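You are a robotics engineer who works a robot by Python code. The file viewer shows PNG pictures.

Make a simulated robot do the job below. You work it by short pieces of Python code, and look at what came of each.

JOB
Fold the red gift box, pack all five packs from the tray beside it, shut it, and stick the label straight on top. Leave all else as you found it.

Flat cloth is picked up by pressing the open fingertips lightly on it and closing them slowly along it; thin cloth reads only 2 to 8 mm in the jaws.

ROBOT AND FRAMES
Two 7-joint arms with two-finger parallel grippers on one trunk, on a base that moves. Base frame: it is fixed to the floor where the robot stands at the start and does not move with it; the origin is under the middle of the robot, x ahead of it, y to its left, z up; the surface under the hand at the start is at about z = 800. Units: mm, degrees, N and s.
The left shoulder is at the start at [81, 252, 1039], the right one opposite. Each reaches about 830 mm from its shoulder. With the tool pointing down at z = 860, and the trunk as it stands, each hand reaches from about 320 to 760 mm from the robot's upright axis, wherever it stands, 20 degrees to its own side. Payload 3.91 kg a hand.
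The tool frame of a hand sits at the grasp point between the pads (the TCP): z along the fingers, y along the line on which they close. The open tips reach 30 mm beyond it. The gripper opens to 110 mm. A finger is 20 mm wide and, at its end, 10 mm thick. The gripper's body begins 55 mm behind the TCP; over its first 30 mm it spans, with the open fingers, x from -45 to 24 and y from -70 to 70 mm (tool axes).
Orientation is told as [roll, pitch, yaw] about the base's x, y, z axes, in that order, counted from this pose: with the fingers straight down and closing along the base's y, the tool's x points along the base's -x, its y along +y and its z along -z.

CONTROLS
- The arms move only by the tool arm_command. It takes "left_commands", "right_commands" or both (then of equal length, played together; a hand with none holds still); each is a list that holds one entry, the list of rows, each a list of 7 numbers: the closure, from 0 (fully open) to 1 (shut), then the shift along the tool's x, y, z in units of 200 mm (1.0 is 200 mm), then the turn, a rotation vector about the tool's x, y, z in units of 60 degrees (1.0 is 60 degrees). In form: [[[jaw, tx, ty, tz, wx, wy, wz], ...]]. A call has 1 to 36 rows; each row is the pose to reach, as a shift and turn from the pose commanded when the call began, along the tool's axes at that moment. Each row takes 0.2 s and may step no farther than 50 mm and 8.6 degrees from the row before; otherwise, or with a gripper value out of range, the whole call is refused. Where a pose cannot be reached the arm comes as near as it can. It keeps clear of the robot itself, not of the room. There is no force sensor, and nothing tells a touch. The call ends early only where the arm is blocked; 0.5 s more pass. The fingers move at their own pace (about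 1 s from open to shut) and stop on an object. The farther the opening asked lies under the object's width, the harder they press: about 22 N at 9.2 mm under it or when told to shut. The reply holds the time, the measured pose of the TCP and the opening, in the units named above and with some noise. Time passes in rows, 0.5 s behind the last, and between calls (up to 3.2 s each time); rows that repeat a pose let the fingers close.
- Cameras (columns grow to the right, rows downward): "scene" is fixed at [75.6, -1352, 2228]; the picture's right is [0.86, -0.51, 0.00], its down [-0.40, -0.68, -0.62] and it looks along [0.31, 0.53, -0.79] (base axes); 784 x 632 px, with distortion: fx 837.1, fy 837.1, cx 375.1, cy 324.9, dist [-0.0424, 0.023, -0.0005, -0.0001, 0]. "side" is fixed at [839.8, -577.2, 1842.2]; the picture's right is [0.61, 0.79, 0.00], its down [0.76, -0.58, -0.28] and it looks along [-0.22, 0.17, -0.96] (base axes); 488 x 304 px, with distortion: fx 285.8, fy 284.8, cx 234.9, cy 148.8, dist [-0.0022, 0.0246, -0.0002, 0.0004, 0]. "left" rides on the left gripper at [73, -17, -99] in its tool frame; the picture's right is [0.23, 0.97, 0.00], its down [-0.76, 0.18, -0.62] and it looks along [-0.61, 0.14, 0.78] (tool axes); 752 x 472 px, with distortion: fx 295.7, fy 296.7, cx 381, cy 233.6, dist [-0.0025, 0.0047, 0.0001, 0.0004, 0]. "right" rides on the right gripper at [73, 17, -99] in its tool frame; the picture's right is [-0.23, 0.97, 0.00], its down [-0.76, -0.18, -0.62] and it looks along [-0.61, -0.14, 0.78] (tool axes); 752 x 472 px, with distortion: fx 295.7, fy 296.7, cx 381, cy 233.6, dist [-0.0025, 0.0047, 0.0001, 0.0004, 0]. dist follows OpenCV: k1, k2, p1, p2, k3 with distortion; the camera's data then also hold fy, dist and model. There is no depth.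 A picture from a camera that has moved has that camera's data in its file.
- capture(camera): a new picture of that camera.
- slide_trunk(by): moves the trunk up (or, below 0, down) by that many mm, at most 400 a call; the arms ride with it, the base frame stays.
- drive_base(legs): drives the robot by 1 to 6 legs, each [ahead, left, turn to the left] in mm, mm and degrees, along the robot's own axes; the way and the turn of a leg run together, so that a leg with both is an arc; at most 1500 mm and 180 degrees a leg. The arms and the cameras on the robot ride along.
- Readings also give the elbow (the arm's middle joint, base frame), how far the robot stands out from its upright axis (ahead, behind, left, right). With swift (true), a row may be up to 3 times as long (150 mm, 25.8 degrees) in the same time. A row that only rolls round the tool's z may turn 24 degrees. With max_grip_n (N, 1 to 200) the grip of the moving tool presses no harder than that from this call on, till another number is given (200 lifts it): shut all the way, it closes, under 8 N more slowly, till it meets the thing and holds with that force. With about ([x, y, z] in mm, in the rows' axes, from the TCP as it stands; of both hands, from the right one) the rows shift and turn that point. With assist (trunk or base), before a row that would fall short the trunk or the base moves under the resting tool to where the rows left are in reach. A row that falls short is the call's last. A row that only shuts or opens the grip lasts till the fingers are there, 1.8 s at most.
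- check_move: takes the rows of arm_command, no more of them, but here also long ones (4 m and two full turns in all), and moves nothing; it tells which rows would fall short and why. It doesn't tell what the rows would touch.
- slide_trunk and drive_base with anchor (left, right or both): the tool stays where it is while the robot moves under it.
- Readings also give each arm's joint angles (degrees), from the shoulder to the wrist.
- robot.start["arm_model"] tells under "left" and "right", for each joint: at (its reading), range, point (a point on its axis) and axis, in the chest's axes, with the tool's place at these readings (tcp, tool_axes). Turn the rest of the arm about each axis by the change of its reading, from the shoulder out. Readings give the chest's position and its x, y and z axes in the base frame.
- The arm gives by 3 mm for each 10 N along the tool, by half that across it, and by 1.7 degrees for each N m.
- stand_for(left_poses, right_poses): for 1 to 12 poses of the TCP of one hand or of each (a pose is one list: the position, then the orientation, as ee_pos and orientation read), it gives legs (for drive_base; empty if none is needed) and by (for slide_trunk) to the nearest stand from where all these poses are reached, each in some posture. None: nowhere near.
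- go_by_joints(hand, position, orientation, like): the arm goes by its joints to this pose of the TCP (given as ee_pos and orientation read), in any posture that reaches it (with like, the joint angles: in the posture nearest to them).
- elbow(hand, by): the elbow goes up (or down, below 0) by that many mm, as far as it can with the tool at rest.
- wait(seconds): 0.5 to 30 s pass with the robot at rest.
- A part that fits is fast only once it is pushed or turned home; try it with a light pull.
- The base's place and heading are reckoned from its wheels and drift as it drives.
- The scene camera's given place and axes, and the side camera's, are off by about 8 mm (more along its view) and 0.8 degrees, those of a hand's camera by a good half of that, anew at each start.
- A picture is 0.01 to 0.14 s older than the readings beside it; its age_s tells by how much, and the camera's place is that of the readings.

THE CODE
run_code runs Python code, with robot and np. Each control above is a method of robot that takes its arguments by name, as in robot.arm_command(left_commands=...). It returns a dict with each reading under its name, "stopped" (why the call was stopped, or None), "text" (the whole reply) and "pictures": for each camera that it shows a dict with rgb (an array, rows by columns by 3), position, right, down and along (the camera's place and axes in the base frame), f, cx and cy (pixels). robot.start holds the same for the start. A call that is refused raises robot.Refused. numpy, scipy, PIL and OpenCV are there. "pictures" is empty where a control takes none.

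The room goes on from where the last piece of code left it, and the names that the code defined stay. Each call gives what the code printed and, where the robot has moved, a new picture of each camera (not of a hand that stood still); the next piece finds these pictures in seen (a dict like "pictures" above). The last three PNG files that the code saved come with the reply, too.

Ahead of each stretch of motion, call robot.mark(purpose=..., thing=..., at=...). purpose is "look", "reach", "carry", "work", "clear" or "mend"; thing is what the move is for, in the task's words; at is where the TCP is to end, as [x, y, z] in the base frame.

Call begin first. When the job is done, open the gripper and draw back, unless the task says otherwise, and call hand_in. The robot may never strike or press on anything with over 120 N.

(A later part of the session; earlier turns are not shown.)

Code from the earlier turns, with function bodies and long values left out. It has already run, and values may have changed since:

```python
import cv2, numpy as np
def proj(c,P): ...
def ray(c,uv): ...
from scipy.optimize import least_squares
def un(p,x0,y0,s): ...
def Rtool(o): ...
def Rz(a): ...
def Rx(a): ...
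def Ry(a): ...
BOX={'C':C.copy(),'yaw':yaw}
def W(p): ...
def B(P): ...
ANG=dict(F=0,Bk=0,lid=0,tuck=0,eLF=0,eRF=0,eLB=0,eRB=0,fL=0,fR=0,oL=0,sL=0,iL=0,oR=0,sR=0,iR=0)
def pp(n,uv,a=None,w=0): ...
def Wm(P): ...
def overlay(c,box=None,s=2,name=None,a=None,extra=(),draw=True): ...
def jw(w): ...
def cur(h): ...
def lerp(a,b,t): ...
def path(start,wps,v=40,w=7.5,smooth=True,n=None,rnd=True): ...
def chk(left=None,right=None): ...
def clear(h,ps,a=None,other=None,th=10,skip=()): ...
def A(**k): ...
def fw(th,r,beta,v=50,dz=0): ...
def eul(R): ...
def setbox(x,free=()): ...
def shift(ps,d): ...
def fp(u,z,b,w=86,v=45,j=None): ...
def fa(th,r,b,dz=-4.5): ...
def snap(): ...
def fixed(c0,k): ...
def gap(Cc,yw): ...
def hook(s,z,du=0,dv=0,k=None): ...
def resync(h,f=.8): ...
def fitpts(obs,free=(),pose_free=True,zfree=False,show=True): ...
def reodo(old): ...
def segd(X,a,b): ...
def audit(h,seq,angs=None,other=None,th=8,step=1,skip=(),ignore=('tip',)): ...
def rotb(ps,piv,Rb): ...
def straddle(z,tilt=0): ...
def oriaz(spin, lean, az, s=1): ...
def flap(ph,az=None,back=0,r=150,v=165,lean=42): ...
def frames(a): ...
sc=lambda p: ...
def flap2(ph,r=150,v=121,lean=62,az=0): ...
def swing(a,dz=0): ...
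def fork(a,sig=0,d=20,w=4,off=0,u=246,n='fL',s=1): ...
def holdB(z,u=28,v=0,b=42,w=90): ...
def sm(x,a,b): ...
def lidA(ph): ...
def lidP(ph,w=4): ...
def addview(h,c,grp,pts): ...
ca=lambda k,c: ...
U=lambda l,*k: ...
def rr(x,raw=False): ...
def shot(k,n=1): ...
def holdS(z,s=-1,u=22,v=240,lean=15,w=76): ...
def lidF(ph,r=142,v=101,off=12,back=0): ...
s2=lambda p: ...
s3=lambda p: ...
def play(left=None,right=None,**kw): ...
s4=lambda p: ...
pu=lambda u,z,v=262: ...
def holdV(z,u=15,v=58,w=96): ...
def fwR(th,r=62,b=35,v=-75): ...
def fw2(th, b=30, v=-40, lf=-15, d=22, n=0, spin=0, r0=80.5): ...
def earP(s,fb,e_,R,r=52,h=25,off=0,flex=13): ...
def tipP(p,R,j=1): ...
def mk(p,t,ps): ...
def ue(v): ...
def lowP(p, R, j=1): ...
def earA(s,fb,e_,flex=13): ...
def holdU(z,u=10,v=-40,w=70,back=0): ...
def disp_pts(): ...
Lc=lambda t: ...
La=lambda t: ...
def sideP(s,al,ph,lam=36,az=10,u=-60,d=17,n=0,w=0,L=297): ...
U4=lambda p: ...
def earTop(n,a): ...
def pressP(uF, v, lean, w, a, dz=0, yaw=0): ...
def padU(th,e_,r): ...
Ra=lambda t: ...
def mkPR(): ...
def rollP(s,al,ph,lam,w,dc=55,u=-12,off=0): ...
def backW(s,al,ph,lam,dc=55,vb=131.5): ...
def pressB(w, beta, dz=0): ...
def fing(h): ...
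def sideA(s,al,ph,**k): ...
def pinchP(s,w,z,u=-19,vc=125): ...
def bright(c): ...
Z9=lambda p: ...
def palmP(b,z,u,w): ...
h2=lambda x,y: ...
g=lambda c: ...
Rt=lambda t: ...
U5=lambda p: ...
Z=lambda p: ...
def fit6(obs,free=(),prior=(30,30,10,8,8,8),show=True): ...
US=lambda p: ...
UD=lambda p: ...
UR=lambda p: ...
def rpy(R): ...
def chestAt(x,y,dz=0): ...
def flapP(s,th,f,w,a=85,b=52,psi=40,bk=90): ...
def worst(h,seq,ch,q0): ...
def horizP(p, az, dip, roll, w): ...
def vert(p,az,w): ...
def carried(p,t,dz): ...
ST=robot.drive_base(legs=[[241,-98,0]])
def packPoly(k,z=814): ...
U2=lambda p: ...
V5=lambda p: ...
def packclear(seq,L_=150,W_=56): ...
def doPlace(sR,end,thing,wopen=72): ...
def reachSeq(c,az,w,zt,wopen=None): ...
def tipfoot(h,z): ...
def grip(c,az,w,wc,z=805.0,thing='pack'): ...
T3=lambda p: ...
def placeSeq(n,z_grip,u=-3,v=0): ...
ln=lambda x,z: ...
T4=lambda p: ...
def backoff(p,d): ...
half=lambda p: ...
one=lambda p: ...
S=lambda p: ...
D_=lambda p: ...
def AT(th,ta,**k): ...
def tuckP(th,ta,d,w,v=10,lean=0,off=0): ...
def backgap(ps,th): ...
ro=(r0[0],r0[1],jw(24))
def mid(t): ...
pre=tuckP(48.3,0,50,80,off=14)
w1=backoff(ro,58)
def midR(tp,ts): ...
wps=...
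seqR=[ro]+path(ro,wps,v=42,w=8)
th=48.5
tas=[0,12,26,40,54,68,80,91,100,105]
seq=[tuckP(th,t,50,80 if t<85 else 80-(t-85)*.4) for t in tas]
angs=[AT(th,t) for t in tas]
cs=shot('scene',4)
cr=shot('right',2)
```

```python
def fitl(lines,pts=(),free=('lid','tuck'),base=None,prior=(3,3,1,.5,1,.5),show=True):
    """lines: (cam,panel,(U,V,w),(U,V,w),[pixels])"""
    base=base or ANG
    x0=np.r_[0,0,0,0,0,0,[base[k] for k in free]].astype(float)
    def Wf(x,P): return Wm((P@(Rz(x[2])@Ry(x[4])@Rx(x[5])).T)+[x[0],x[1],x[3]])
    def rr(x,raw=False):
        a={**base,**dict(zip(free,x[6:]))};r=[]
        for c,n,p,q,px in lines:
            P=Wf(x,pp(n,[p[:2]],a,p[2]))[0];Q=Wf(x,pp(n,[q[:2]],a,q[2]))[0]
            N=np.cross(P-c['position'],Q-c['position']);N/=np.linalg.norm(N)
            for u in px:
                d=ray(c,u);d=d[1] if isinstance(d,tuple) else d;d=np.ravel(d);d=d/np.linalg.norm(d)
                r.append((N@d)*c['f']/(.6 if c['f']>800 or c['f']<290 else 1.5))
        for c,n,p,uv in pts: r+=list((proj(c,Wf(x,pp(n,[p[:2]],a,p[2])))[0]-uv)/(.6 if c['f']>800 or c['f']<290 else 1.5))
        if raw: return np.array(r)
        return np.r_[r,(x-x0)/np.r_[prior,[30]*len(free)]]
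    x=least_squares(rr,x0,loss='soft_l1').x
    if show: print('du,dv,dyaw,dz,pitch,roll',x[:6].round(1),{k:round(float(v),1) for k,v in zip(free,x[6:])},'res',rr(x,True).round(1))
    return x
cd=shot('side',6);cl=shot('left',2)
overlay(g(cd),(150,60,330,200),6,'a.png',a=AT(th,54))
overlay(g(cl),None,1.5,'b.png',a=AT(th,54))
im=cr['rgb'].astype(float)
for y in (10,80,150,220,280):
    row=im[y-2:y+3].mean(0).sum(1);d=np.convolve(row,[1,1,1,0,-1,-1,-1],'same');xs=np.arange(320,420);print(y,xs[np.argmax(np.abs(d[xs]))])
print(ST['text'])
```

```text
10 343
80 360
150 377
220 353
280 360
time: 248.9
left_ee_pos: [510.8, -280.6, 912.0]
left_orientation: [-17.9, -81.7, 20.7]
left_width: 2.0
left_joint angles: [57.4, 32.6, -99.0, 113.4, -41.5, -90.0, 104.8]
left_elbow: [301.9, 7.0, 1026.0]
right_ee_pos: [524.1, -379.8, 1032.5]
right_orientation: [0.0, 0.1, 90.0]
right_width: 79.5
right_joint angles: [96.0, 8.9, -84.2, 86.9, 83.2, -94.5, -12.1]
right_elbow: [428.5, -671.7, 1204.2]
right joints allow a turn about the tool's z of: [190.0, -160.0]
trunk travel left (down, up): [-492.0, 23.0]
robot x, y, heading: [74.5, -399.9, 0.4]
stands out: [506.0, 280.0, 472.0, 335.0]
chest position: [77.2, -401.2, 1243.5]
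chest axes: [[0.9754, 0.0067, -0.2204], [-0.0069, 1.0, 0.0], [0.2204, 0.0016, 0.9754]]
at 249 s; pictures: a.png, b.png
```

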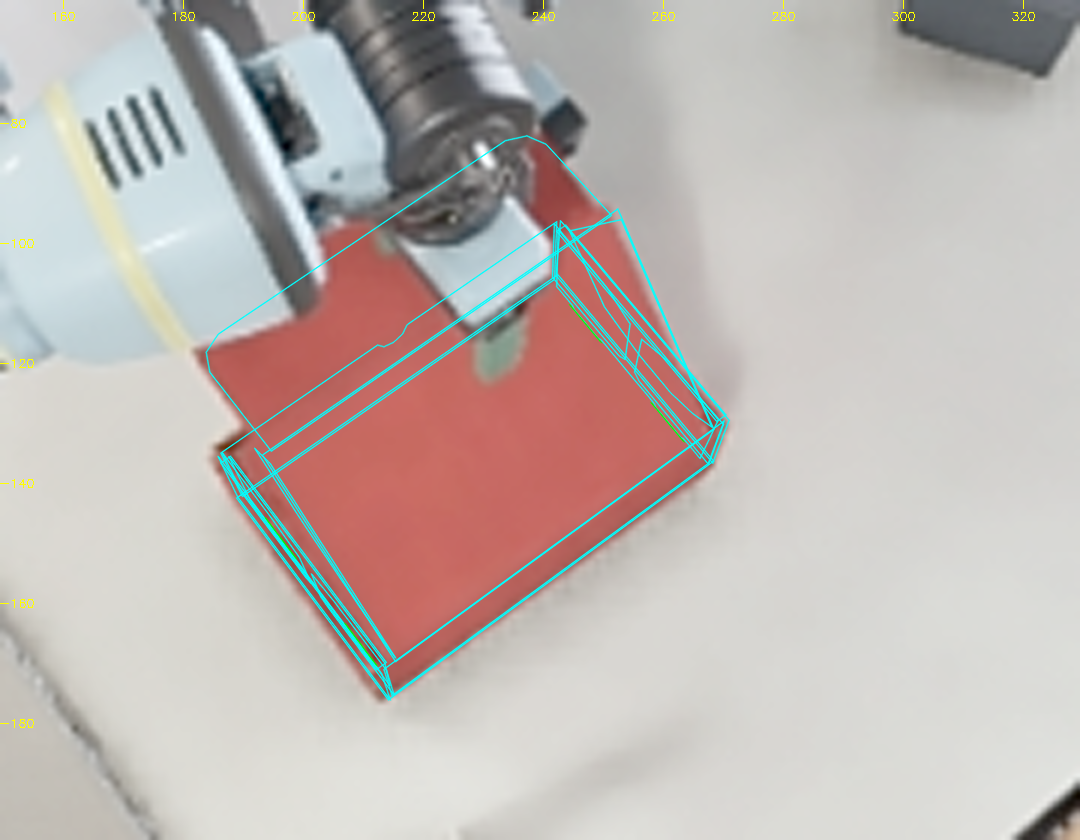

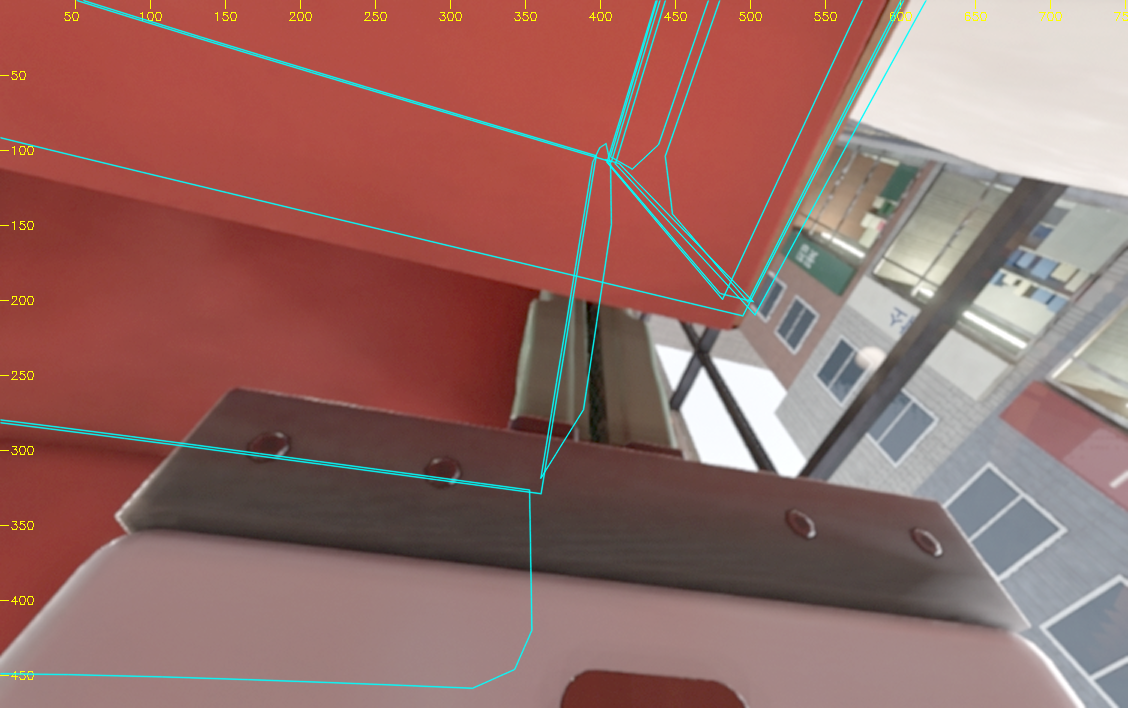

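```python
CR=lambda c,px:(c,'lid',(320,-100,-2.5),(320,100,-2.5),px)
TE=lambda c,px:(c,'tuck',(394,-90,-2.5),(394,90,-2.5),px)
HG=lambda c,px:(c,'lid',(161,-100,-2.5),(161,100,-2.5),px)
lines=[CR(cr,[(343,10),(360,80),(377,150)]),TE(cr,[(569,2),(551,130),(541,195)]),HG(cr,[(181,0),(280,197)]),
 (cr,'lid',(161,117,-2.5),(320,117,-2.5),[(313,250),(393,301)]),(cl,'lid',(320,-100,0),(320,100,0),[(2,296),(95,306)])]
S=lambda p:un(p,250,220,5);D_=lambda p:un(p,150,60,6)
pts=[(cs,'oR',(-82,-128.5,-3),S((466,962))),(cs,'oR',(82,-128.5,-3),S((814,797))),(cs,'oR',(82,-208.5,-3),S((818,680))),(cd,'oL',(82,208.5,-3),D_((729,420))),(cd,'oR',(82,-208.5,-3),D_((385,702)))]
x=fitl(lines,pts,('lid','tuck','Bk'),AT(45,45))
```

```text
du,dv,dyaw,dz,pitch,roll [ 2.8  0.2 -0.7  0.9 -1.1  0. ] {'lid': 41.5, 'tuck': 41.6, 'Bk': 92.2} res [ 0.3 -0.  -0.4  0.1 -0.2  0.1  1.   0.7  1.6  0.3  1.9  2.   1.1  0.2
 -0.  -1.  -1.   0.4  1.7  0.  -2.8 -7.2]
at 249 s; pictures: none, as the robot has not moved
```

```python
BOX['C']=W([2,0,0]);BOX['yaw']-=.3
resync('right',.4)
print(B(cur('right')[0]),B(tuckP(45.5,48,44,80)[0]))
seq=[tuckP(t0,t,44,w) for t0,t,w in [(46,56,80),(46.3,66,79),(46.6,76,77),(47,86,75),(47,95,73),(47,100,72)]]
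print([B(p[0]).round(1) for p in seq],backgap(seq[-1],47))
mk('work','tuck flap of the lid',seq[-1])
play(right=seq)
cs=shot('scene',4);cr=shot('right',2);cl=shot('left',2)
overlay(g(cs),(250,220,450,430),5,'a.png',a=AT(47,100))
overlay(g(cr),None,1.5,'b.png',a=AT(47,100))
```

```text
[-34.17   9.94 225.99] [-30.71  10.   221.49]
[array([-32.5,  10. , 216.7]), array([-30.8,  10. , 210. ]), array([-28.3,  10. , 203.7]), array([-24.6,  10. , 198.3]), array([-21. ,  10. , 193.1]), array([-18.6,  10. , 190.5])] [(np.float64(55.3), np.float64(7.6)), (np.float64(62.1), np.float64(14.9))]
["right joints allow a turn about the tool's z of: [200.0, -150.0]"]
left box [-44.4 109.6 108.5] err(box axes) [ 0.1 -1.  -2.6] rot [-0.   0.6  0.1] w 2.2 q [ 58  33 -98 114 -40 -90 104] elb [ 301    6 1028]
right box [-20.6   9.5 193.3] err(box axes) [-2.  -0.5  2.8] rot [0.1 0.8 0.1] w 72.8 q [ 93   8 -86  83  81 -92 -16] elb [ 429 -667 1182]
t 250.6 stopped None
at 251 s; pictures: scene, right, side, a.png, b.png
```

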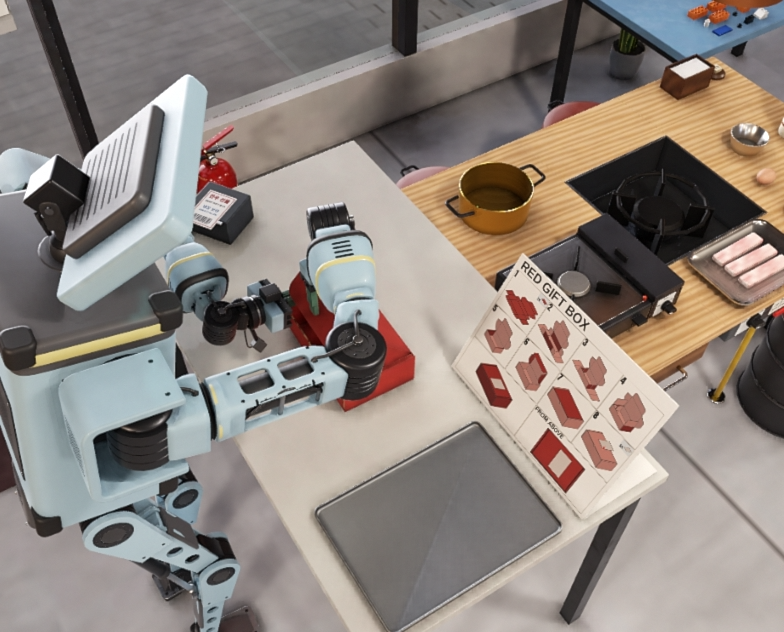

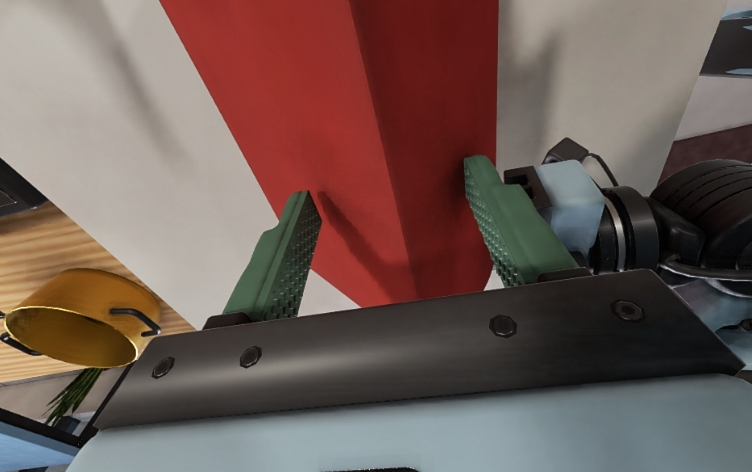

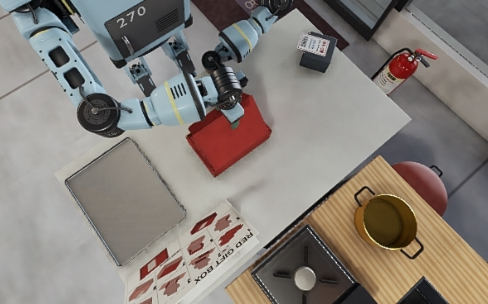

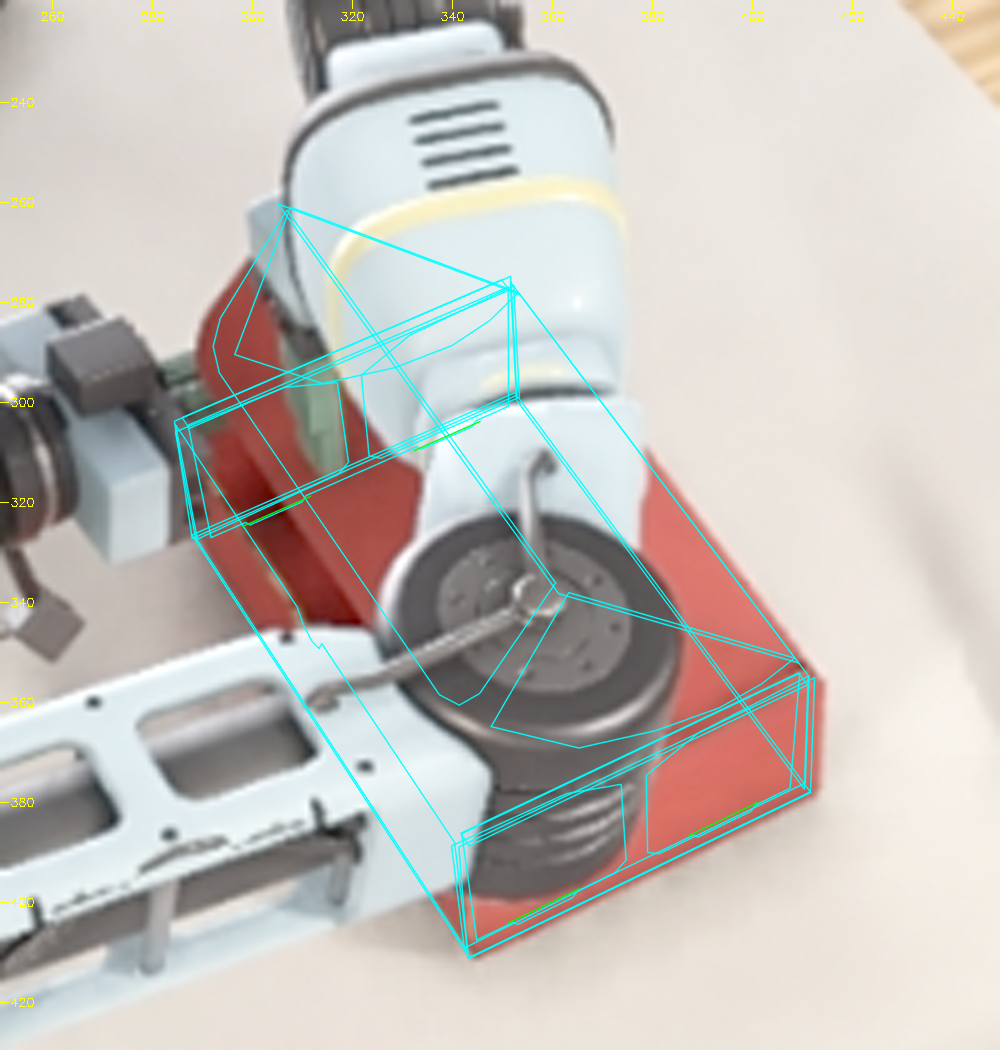

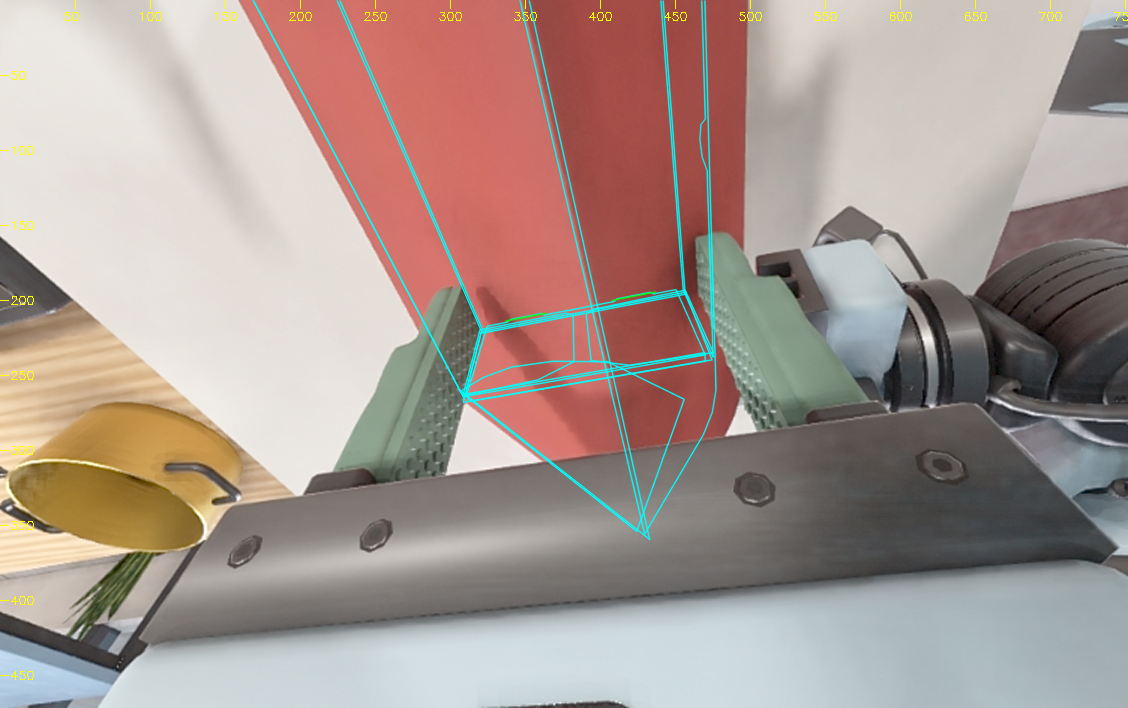

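```python
def edgex(c,ys,x0,x1,mode='sum'):
    im=c['rgb'].astype(float);out=[]
    for y in ys:
        row=im[max(y-1,0):y+2].mean(0);row=row.sum(1) if mode=='sum' else row[:,0]-row[:,1] if mode=='red' else row[:,0]
        d=np.abs(np.convolve(row,[1,1,0,-1,-1],'same'));xs=np.arange(x0,x1);i=xs[np.argmax(d[xs])]
        out.append((float(i+.5*(d[i-1]-d[i+1])/(d[i-1]-2*d[i]+d[i+1]-1e-9)),y))
    return out
cd=shot('side',6)
e1=edgex(cr,[5,80,150,220,280],340,430,'r');e2=edgex(cr,[5,60,140],480,520,'red');e3=edgex(cr,[5,90,190],150,275,'red');print(e1,e2,e3)
lines=[CR(cr,e1),TE(cr,e2),HG(cr,e3),(cr,'lid',(161,117,-2.5),(320,117,-2.5),[(312,269),(360,306)])]
pts=[(cs,'oR',(-82,-128.5,-3),S((472,958))),(cs,'oR',(82,-128.5,-3),S((820,795))),(cs,'oR',(82,-208.5,-3),S((825,680)))]
x=fitl(lines,pts,('lid','tuck','Bk'),AT(46,92))
overlay(g(cd),(150,60,330,200),6,'a.png',a=AT(46,92))
overlay(g(cl),None,1.5,'b.png',a=AT(46,92))
```

```text
[(349.6720430107633, 5), (366.99137931034505, 80), (383.2882352941075, 150), (399.5246913580423, 220), (413.49999999995, 280)] [(498.148936170208, 5), (497.1224489795881, 60), (495.776595744688, 140)] [(161.26146788990107, 5), (207.8596491228107, 90), (262.141025641022, 190)]
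du,dv,dyaw,dz,pitch,roll [ 2.4  0.4 -0.1  0.1  0.4  0. ] {'lid': 45.3, 'tuck': 90.2, 'Bk': 90.0} res [ 0.3  0.1 -0.1 -0.3 -0.4  0.1  0.  -0.2  0.1  0.   0.1 -0.2  0.7  1.
  0.3 -0.7 -0.2 -0.5 -0. ]
at 251 s; pictures: a.png, b.png
```

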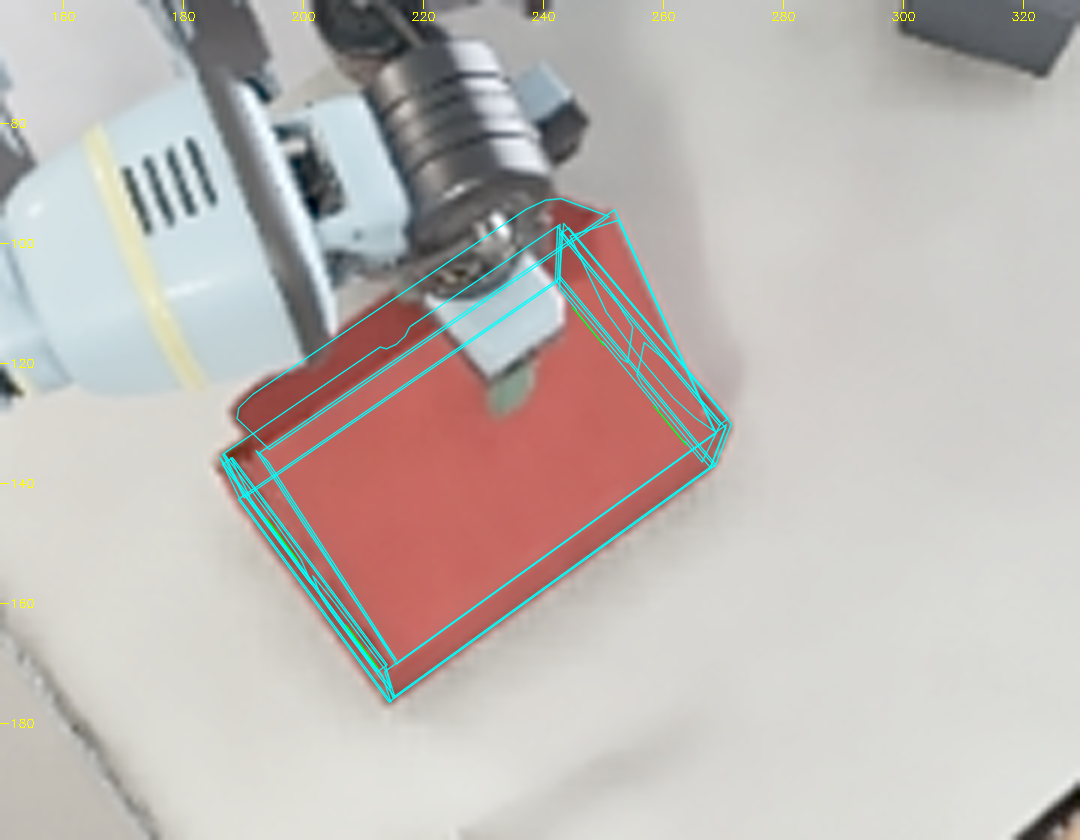

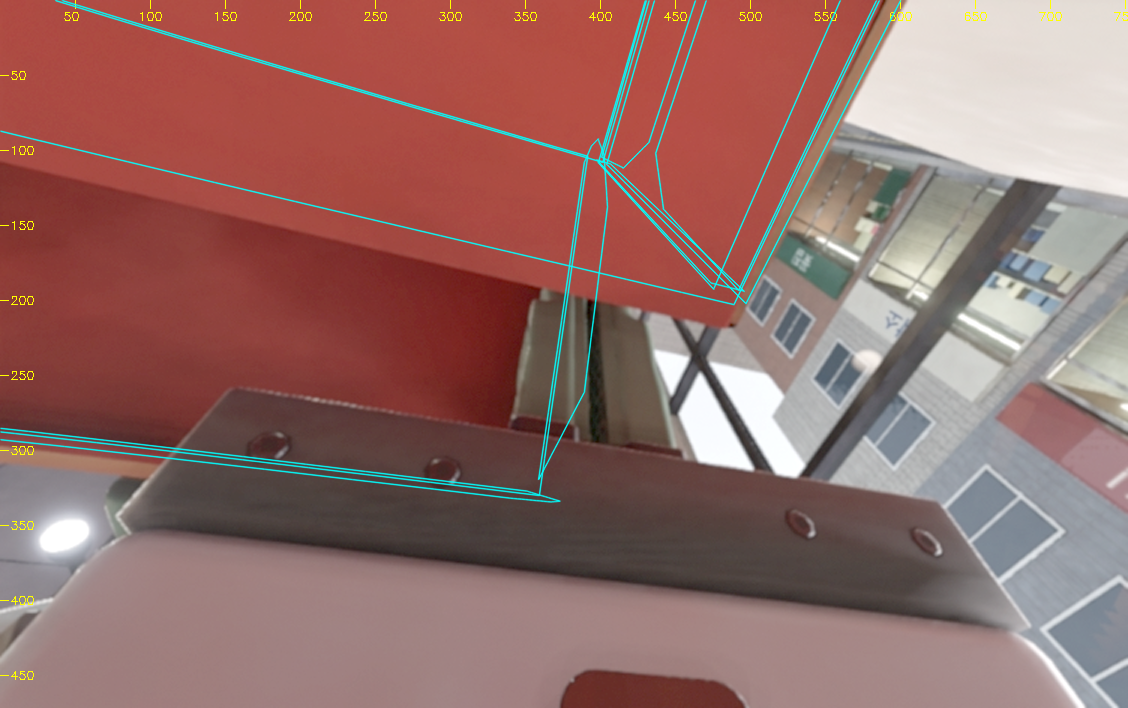

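```python
BOX['C']=W([2.2,.3,0]);BOX['yaw']-=.1
def meas(h): return (np.array(ST[h+'_ee_pos']),Rtool(ST[h+'_orientation']),jw(ST[h+'_width']))
def frontgap(ps,th,ta):
    w=110*(1-ps[2]);T=frames(AT(th,ta))['tuck'];fy=-np.sign((Rz(-BOX['yaw'])@ps[1])[0,1])
    q=B(ps[0]+ps[1]@[0,fy*w/2,30]);l=np.linalg.inv(T)@np.r_[q,1];return (round(l[0]-320,1),round(-l[2]-2.5,1))
m=meas('right');print(frontgap(m,45.1,90.2),backgap(m,45.1));fing('right')
for w in (60,62,64,66):
  for ta in (108,112):
    p=tuckP(45.1,ta,42,w);print(w,ta,B(p[0]).round(1),backgap(p,45.1)[0])
print({k:v for k,v in clear('left',meas('left'),AT(45,111),th=20).items() if 'tuck' in k})
```

```text
(np.float64(39.7), np.float64(-0.3)) [(np.float64(51.0), np.float64(9.6)), (np.float64(58.2), np.float64(16.6))]
[-69.7   9.1 164. ] [-59.7   9.1 163.9] [ 13.1   9.3 162.8] [ 23.1   9.3 162.7] 
60 108 [-21.2  10.  184.4] (np.float64(53.9), np.float64(0.6))
60 112 [-18.6  10.  183.1] (np.float64(56.7), np.float64(1.5))
62 108 [-20.2  10.  184.4] (np.float64(55.3), np.float64(2.0))
62 112 [-17.6  10.  183.1] (np.float64(58.1), np.float64(2.9))
64 108 [-19.2  10.  184.4] (np.float64(56.7), np.float64(3.4))
64 112 [-16.6  10.  183.1] (np.float64(59.5), np.float64(4.3))
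66 108 [-18.2  10.  184.4] (np.float64(58.1), np.float64(4.8))
66 112 [-15.6  10.  183.1] (np.float64(60.9), np.float64(5.7))
{'tip+:tuck': 19.8, 'fin+:tuck': 7.9, 'tip-:tuck': 19.5, 'fin-:tuck': 1.7}
at 251 s; pictures: none, as the robot has not moved
```

```python
resync('right',.9)
tg=tuckP(45.1,107.5,40,56.5,v=9.3);print(B(tg[0]),backgap(tg,45.1))
c0=cur('right')
seq=[lerp(c0,tg,t) for t in (.35,.7,1)]
seq=[(p[0],p[1],jw(w)) for p,w in zip(seq,(64,58,56.5))]
mk('work','tuck flap of the lid',tg)
play(right=seq)
cs=shot('scene',4);cr=shot('right',2);cl=shot('left',2)
overlay(g(cs),(250,220,450,430),5,'a.png',a=AT(45,107))
overlay(g(cr),None,1.5,'b.png',a=AT(45,107))
overlay(g(cl),None,1.5,'c.png',a=AT(45,107))
```

```text
[-22.34   9.3  186.37] [(np.float64(50.5), np.float64(-0.1)), (np.float64(57.5), np.float64(7.0))]
["right joints allow a turn about the tool's z of: [200.0, -150.0]"]
left box [-47.2 109.8 108.2] err(box axes) [-0.3 -0.4 -2.9] rot [0.1 0.3 0.2] w 2.2 q [ 58  32 -99 113 -41 -90 104] elb [ 299    6 1025]
right box [-20.5  10.3 189.3] err(box axes) [1.9 1.  3. ] rot [ 0.  -0.4  0.1] w 58.4 q [ 93   8 -86  83  80 -91 -15] elb [ 427 -670 1181]
t 251.4 stopped None
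at 251 s; pictures: scene, right, side, a.png, b.png, c.png
```

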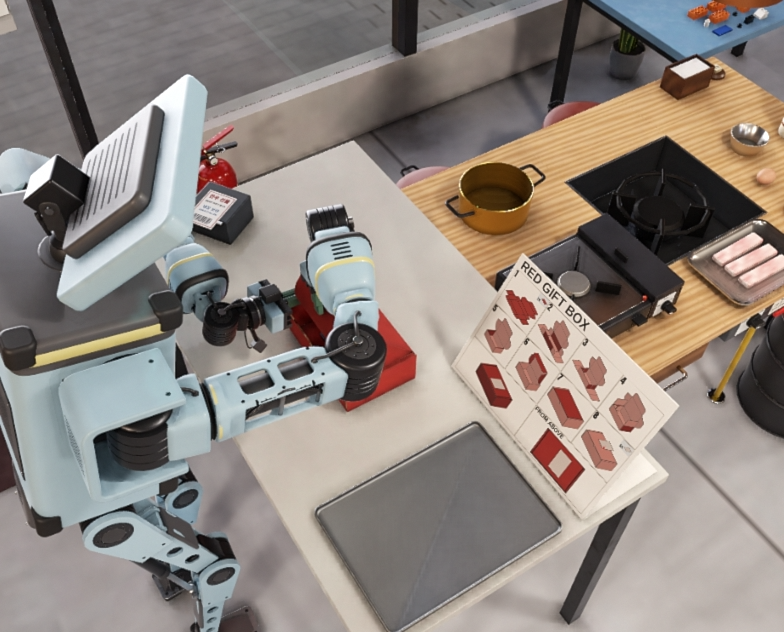

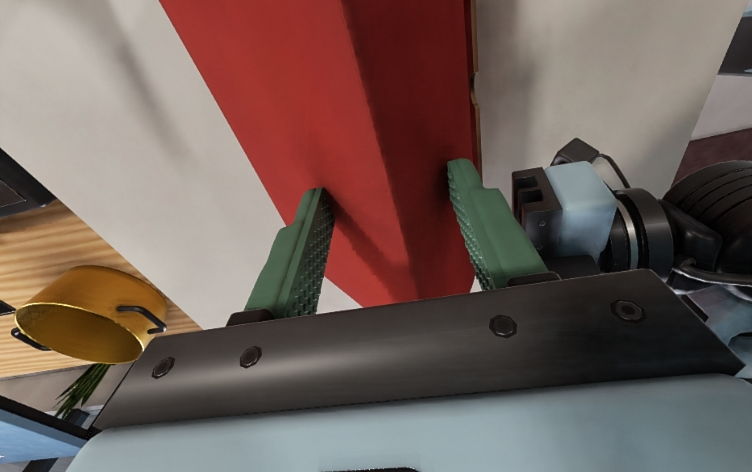

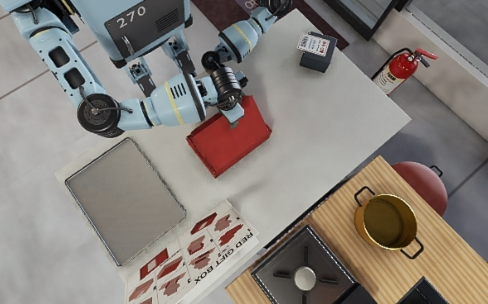

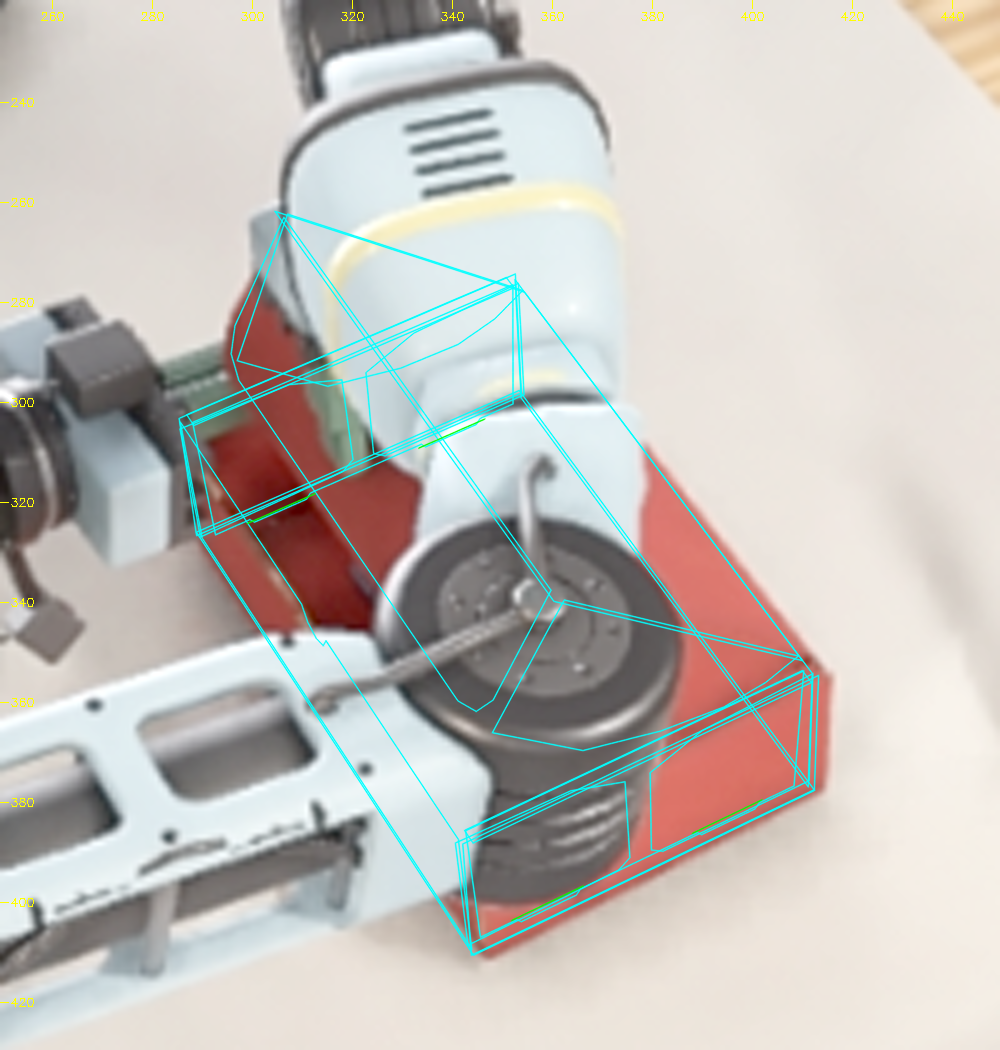

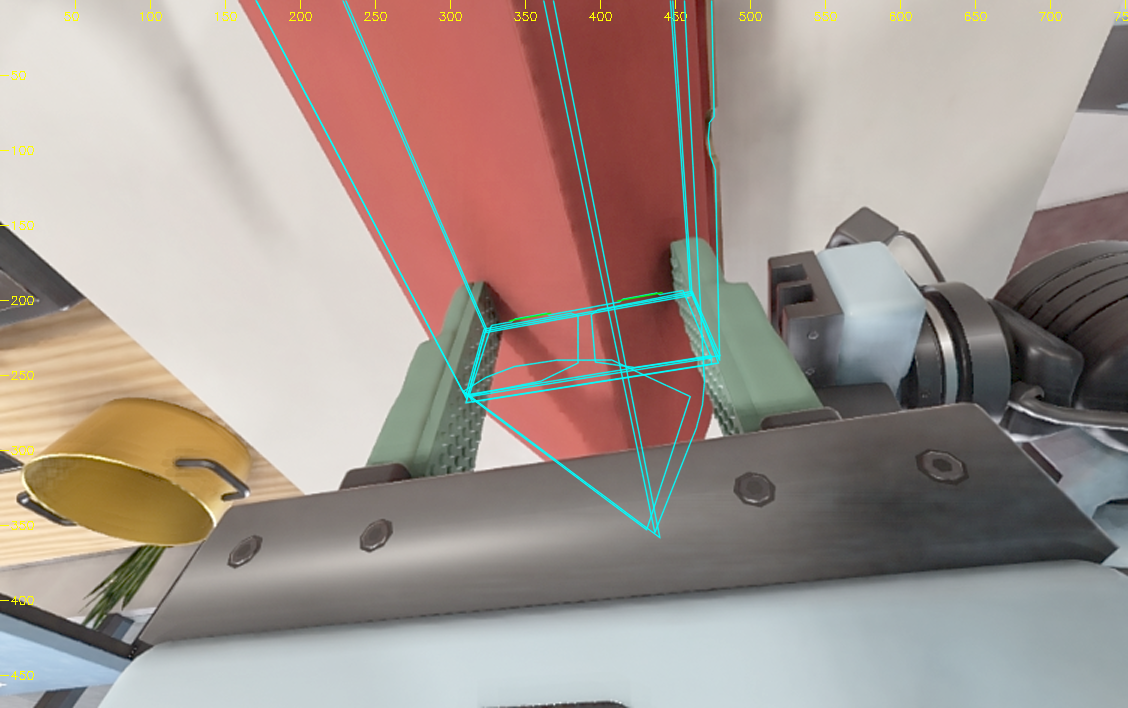

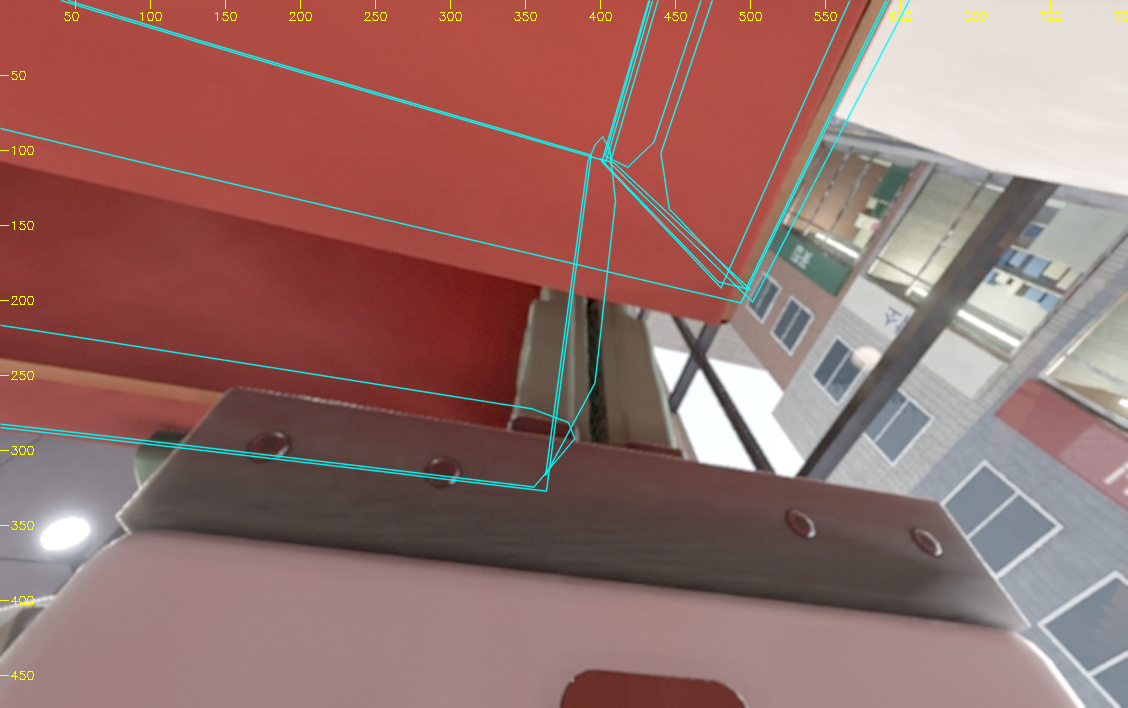

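```python
cd=shot('side',6)
e1=edgex(cr,[5,80,150,220,280],335,430,'r');e3=edgex(cr,[5,90,190],150,275,'red');print(e1,e3)
overlay(g(cr),(420,0,520,180),6,'a.png',draw=False)
overlay(g(cd),(150,60,330,200),6,'b.png',draw=False)
```

```text
[(341.6846153846299, 5), (361.1744186046451, 80), (379.8333333333374, 150), (334.61320754718076, 220), (378.7857142857449, 280)] [(161.21153846153237, 5), (209.4285714285583, 90), (265.8207547169862, 190)]
at 251 s; pictures: a.png, b.png
```

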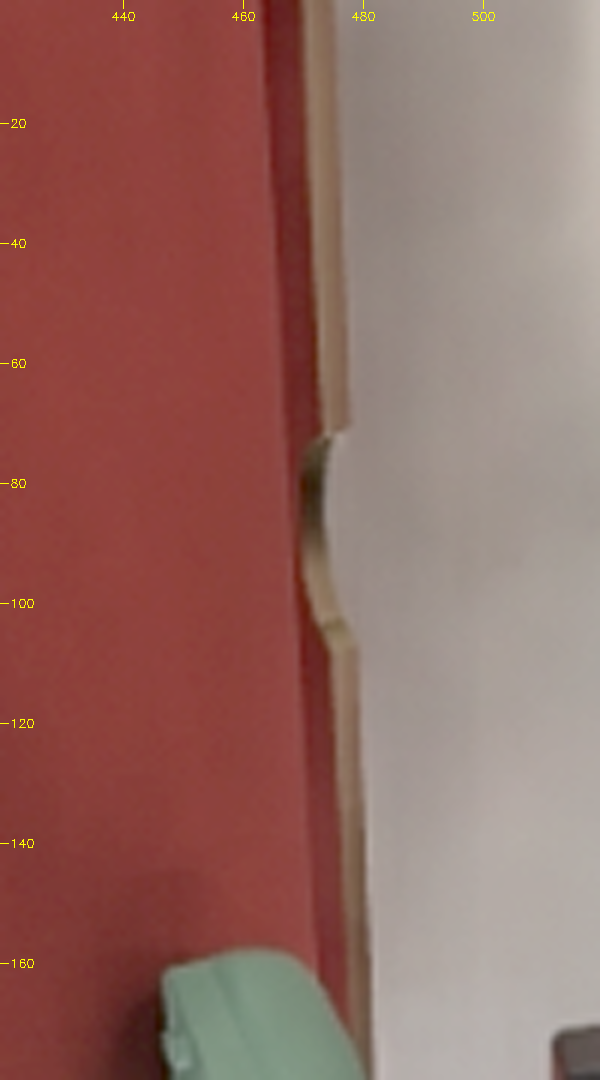

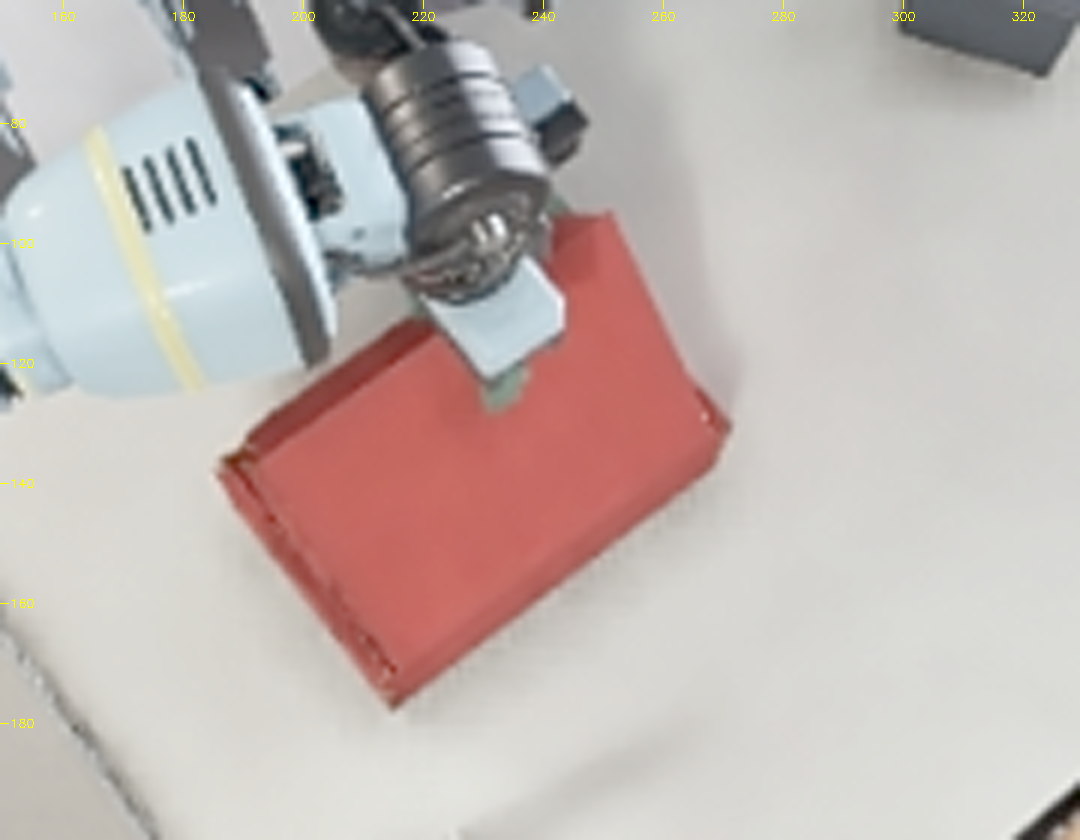

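```python
FT=lambda c,px,w=-2.5:(c,'F',(-162,-100,w),(-162,100,w),px)
lines=[CR(cr,e1[:3]),TE(cr,[(463,2),(467,80),(471.5,155)]),HG(cr,e3),FT(cr,[(475,2),(477.5,65),(481,150)]),(cr,'lid',(161,117,-2.5),(320,117,-2.5),[(325,279),(362,306)])]
pts=[(cs,'oR',(-82,-128.5,-3),S((484,958))),(cs,'oR',(82,-128.5,-3),S((828,790))),(cs,'oR',(82,-208.5,-3),S((833,675))),(cd,'oL',(82,208.5,-3),D_((733,427))),(cd,'oR',(82,-128.5,-3),D_((393,711))),(cd,'lid',(320,117,-3),D_((611,213))),(cr,'F',(-162,-11,-2.5),(477.5,70.5)),(cr,'F',(-162,11,-2.5),(479,107))]
x=fitl(lines,pts,('lid','tuck','Bk','F'),AT(45,103),prior=(5,3,3,.5,1,.5))
def tiprad(ta): return np.hypot(159+74*np.cos(np.radians(ta))+2.5*np.sin(np.radians(ta)),74*np.sin(np.radians(ta))-2.5*np.cos(np.radians(ta)))
print([(t,round(tiprad(t),1)) for t in (100,103,105,107,110,113)])
```

```text
du,dv,dyaw,dz,pitch,roll [ 2.3 -1.5  1.   0.2 -0.   0.2] {'lid': 44.1, 'tuck': 104.0, 'Bk': 90.2, 'F': 87.5} res [ 0.1  0.1 -0.2 -0.1  0.1 -0.   0.1 -0.  -0.2  0.2  0.  -0.3  1.1  0.2
  1.3  1.  -0.4 -0.  -0.3  0.4  1.2 -1.   0.   0.5  1.3  0.6  0.1  0.3
  0.   0.1]
[(100, np.float64(165.7)), (103, np.float64(162.0)), (105, np.float64(159.5)), (107, np.float64(157.0)), (110, np.float64(153.2)), (113, np.float64(149.3))]
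at 251 s; pictures: none, as the robot has not moved
```

```python
def applyfit(x,free):
    BOX['C']=W([x[0],x[1],0]);BOX['yaw']+=x[2];ANG.update(dict(zip(free,x[6:])))
applyfit(x,('lid','tuck','Bk','F'))
m=meas('right');print(frontgap(m,45.7,104),backgap(m,45.7))
resync('left',.8)
l0=cur('left');lo=shift((l0[0],l0[1],jw(20)),(0,0,-3))
lw=[backoff(lo,64),shift(backoff(lo,92),(0,70,12))]
seqL=[(l0[0],l0[1],1.0),lo]+path(lo,lw,v=36)
r0=cur('right');rq=(r0[0],r0[1],jw(52))
audit('left',seqL,[AT(45.7,107)]*len(seqL),other=rq,th=10,ignore=())
mk('clear','left side flap of the lid',seqL[-1])
play(left=seqL,right=[rq])
cs=shot('scene',4);cr=shot('right',2);cl=shot('left',2)
overlay(g(cs),(250,220,450,430),5,'a.png',a=AT(45.7,108))
overlay(g(cr),None,1.5,'b.png',a=AT(45.7,108))
overlay(g(cl),None,1.5,'c.png',a=AT(45.7,108))
```

```text
(np.float64(39.8), np.float64(-0.2)) [(np.float64(48.9), np.float64(1.7)), (np.float64(55.8), np.float64(8.9))]
0 ik 0.0 31 elz 989 {'fin-:tuck': 5.2, 'tip+:fL': -0.4, 'fin+:fL': -0.5, 'tip-:fL': 0.4, 'fin-:fL': 0.4, 'zmin': 29.8, 'fore': 132}
1 ik 0.0 31 elz 972 {'fin-:tuck': 7.7, 'tip+:fL': 9.7, 'fin+:fL': 9.7, 'zmin': 26.8, 'fore': 135}
2 ik 0.0 28 elz 958 {'tip-:tuck': 9.1, 'fin-:tuck': 7.7, 'tip+:fL': 9.7, 'zmin': 29.6, 'fore': 155}
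3 ik 0.0 24 elz 948 {'tip-:tuck': 7.3, 'zmin': 34.9, 'fore': 187}
4 ik 0.0 19 elz 952 {'zmin': 42.0, 'fore': 217}
5 ik 0.0 14 elz 969 {'zmin': 49.0, 'fore': 242}
6 ik 0.1 13 elz 976 {'zmin': 51.8, 'fore': 253}
["left joints allow a turn about the tool's z of: [290.0, -80.0]", "right joints allow a turn about the tool's z of: [200.0, -150.0]"]
left box [-137.4  178.3  134.6] err(box axes) [ 1.  -0.3  3.8] rot [0.1 0.  0.2] w 20.2 q [  54   46 -106  132  -50  -98  104] elb [ 253   73 1048]
right box [-25.   12.  187.4] err(box axes) [-0.6  0.8  1.1] rot [-0.  -0.6  0.3] w 54.3 q [ 92   8 -86  83  79 -91 -15] elb [ 429 -669 1182]
t 253.9 stopped None
at 254 s; pictures: scene, right, left, side, a.png, b.png, c.png
```

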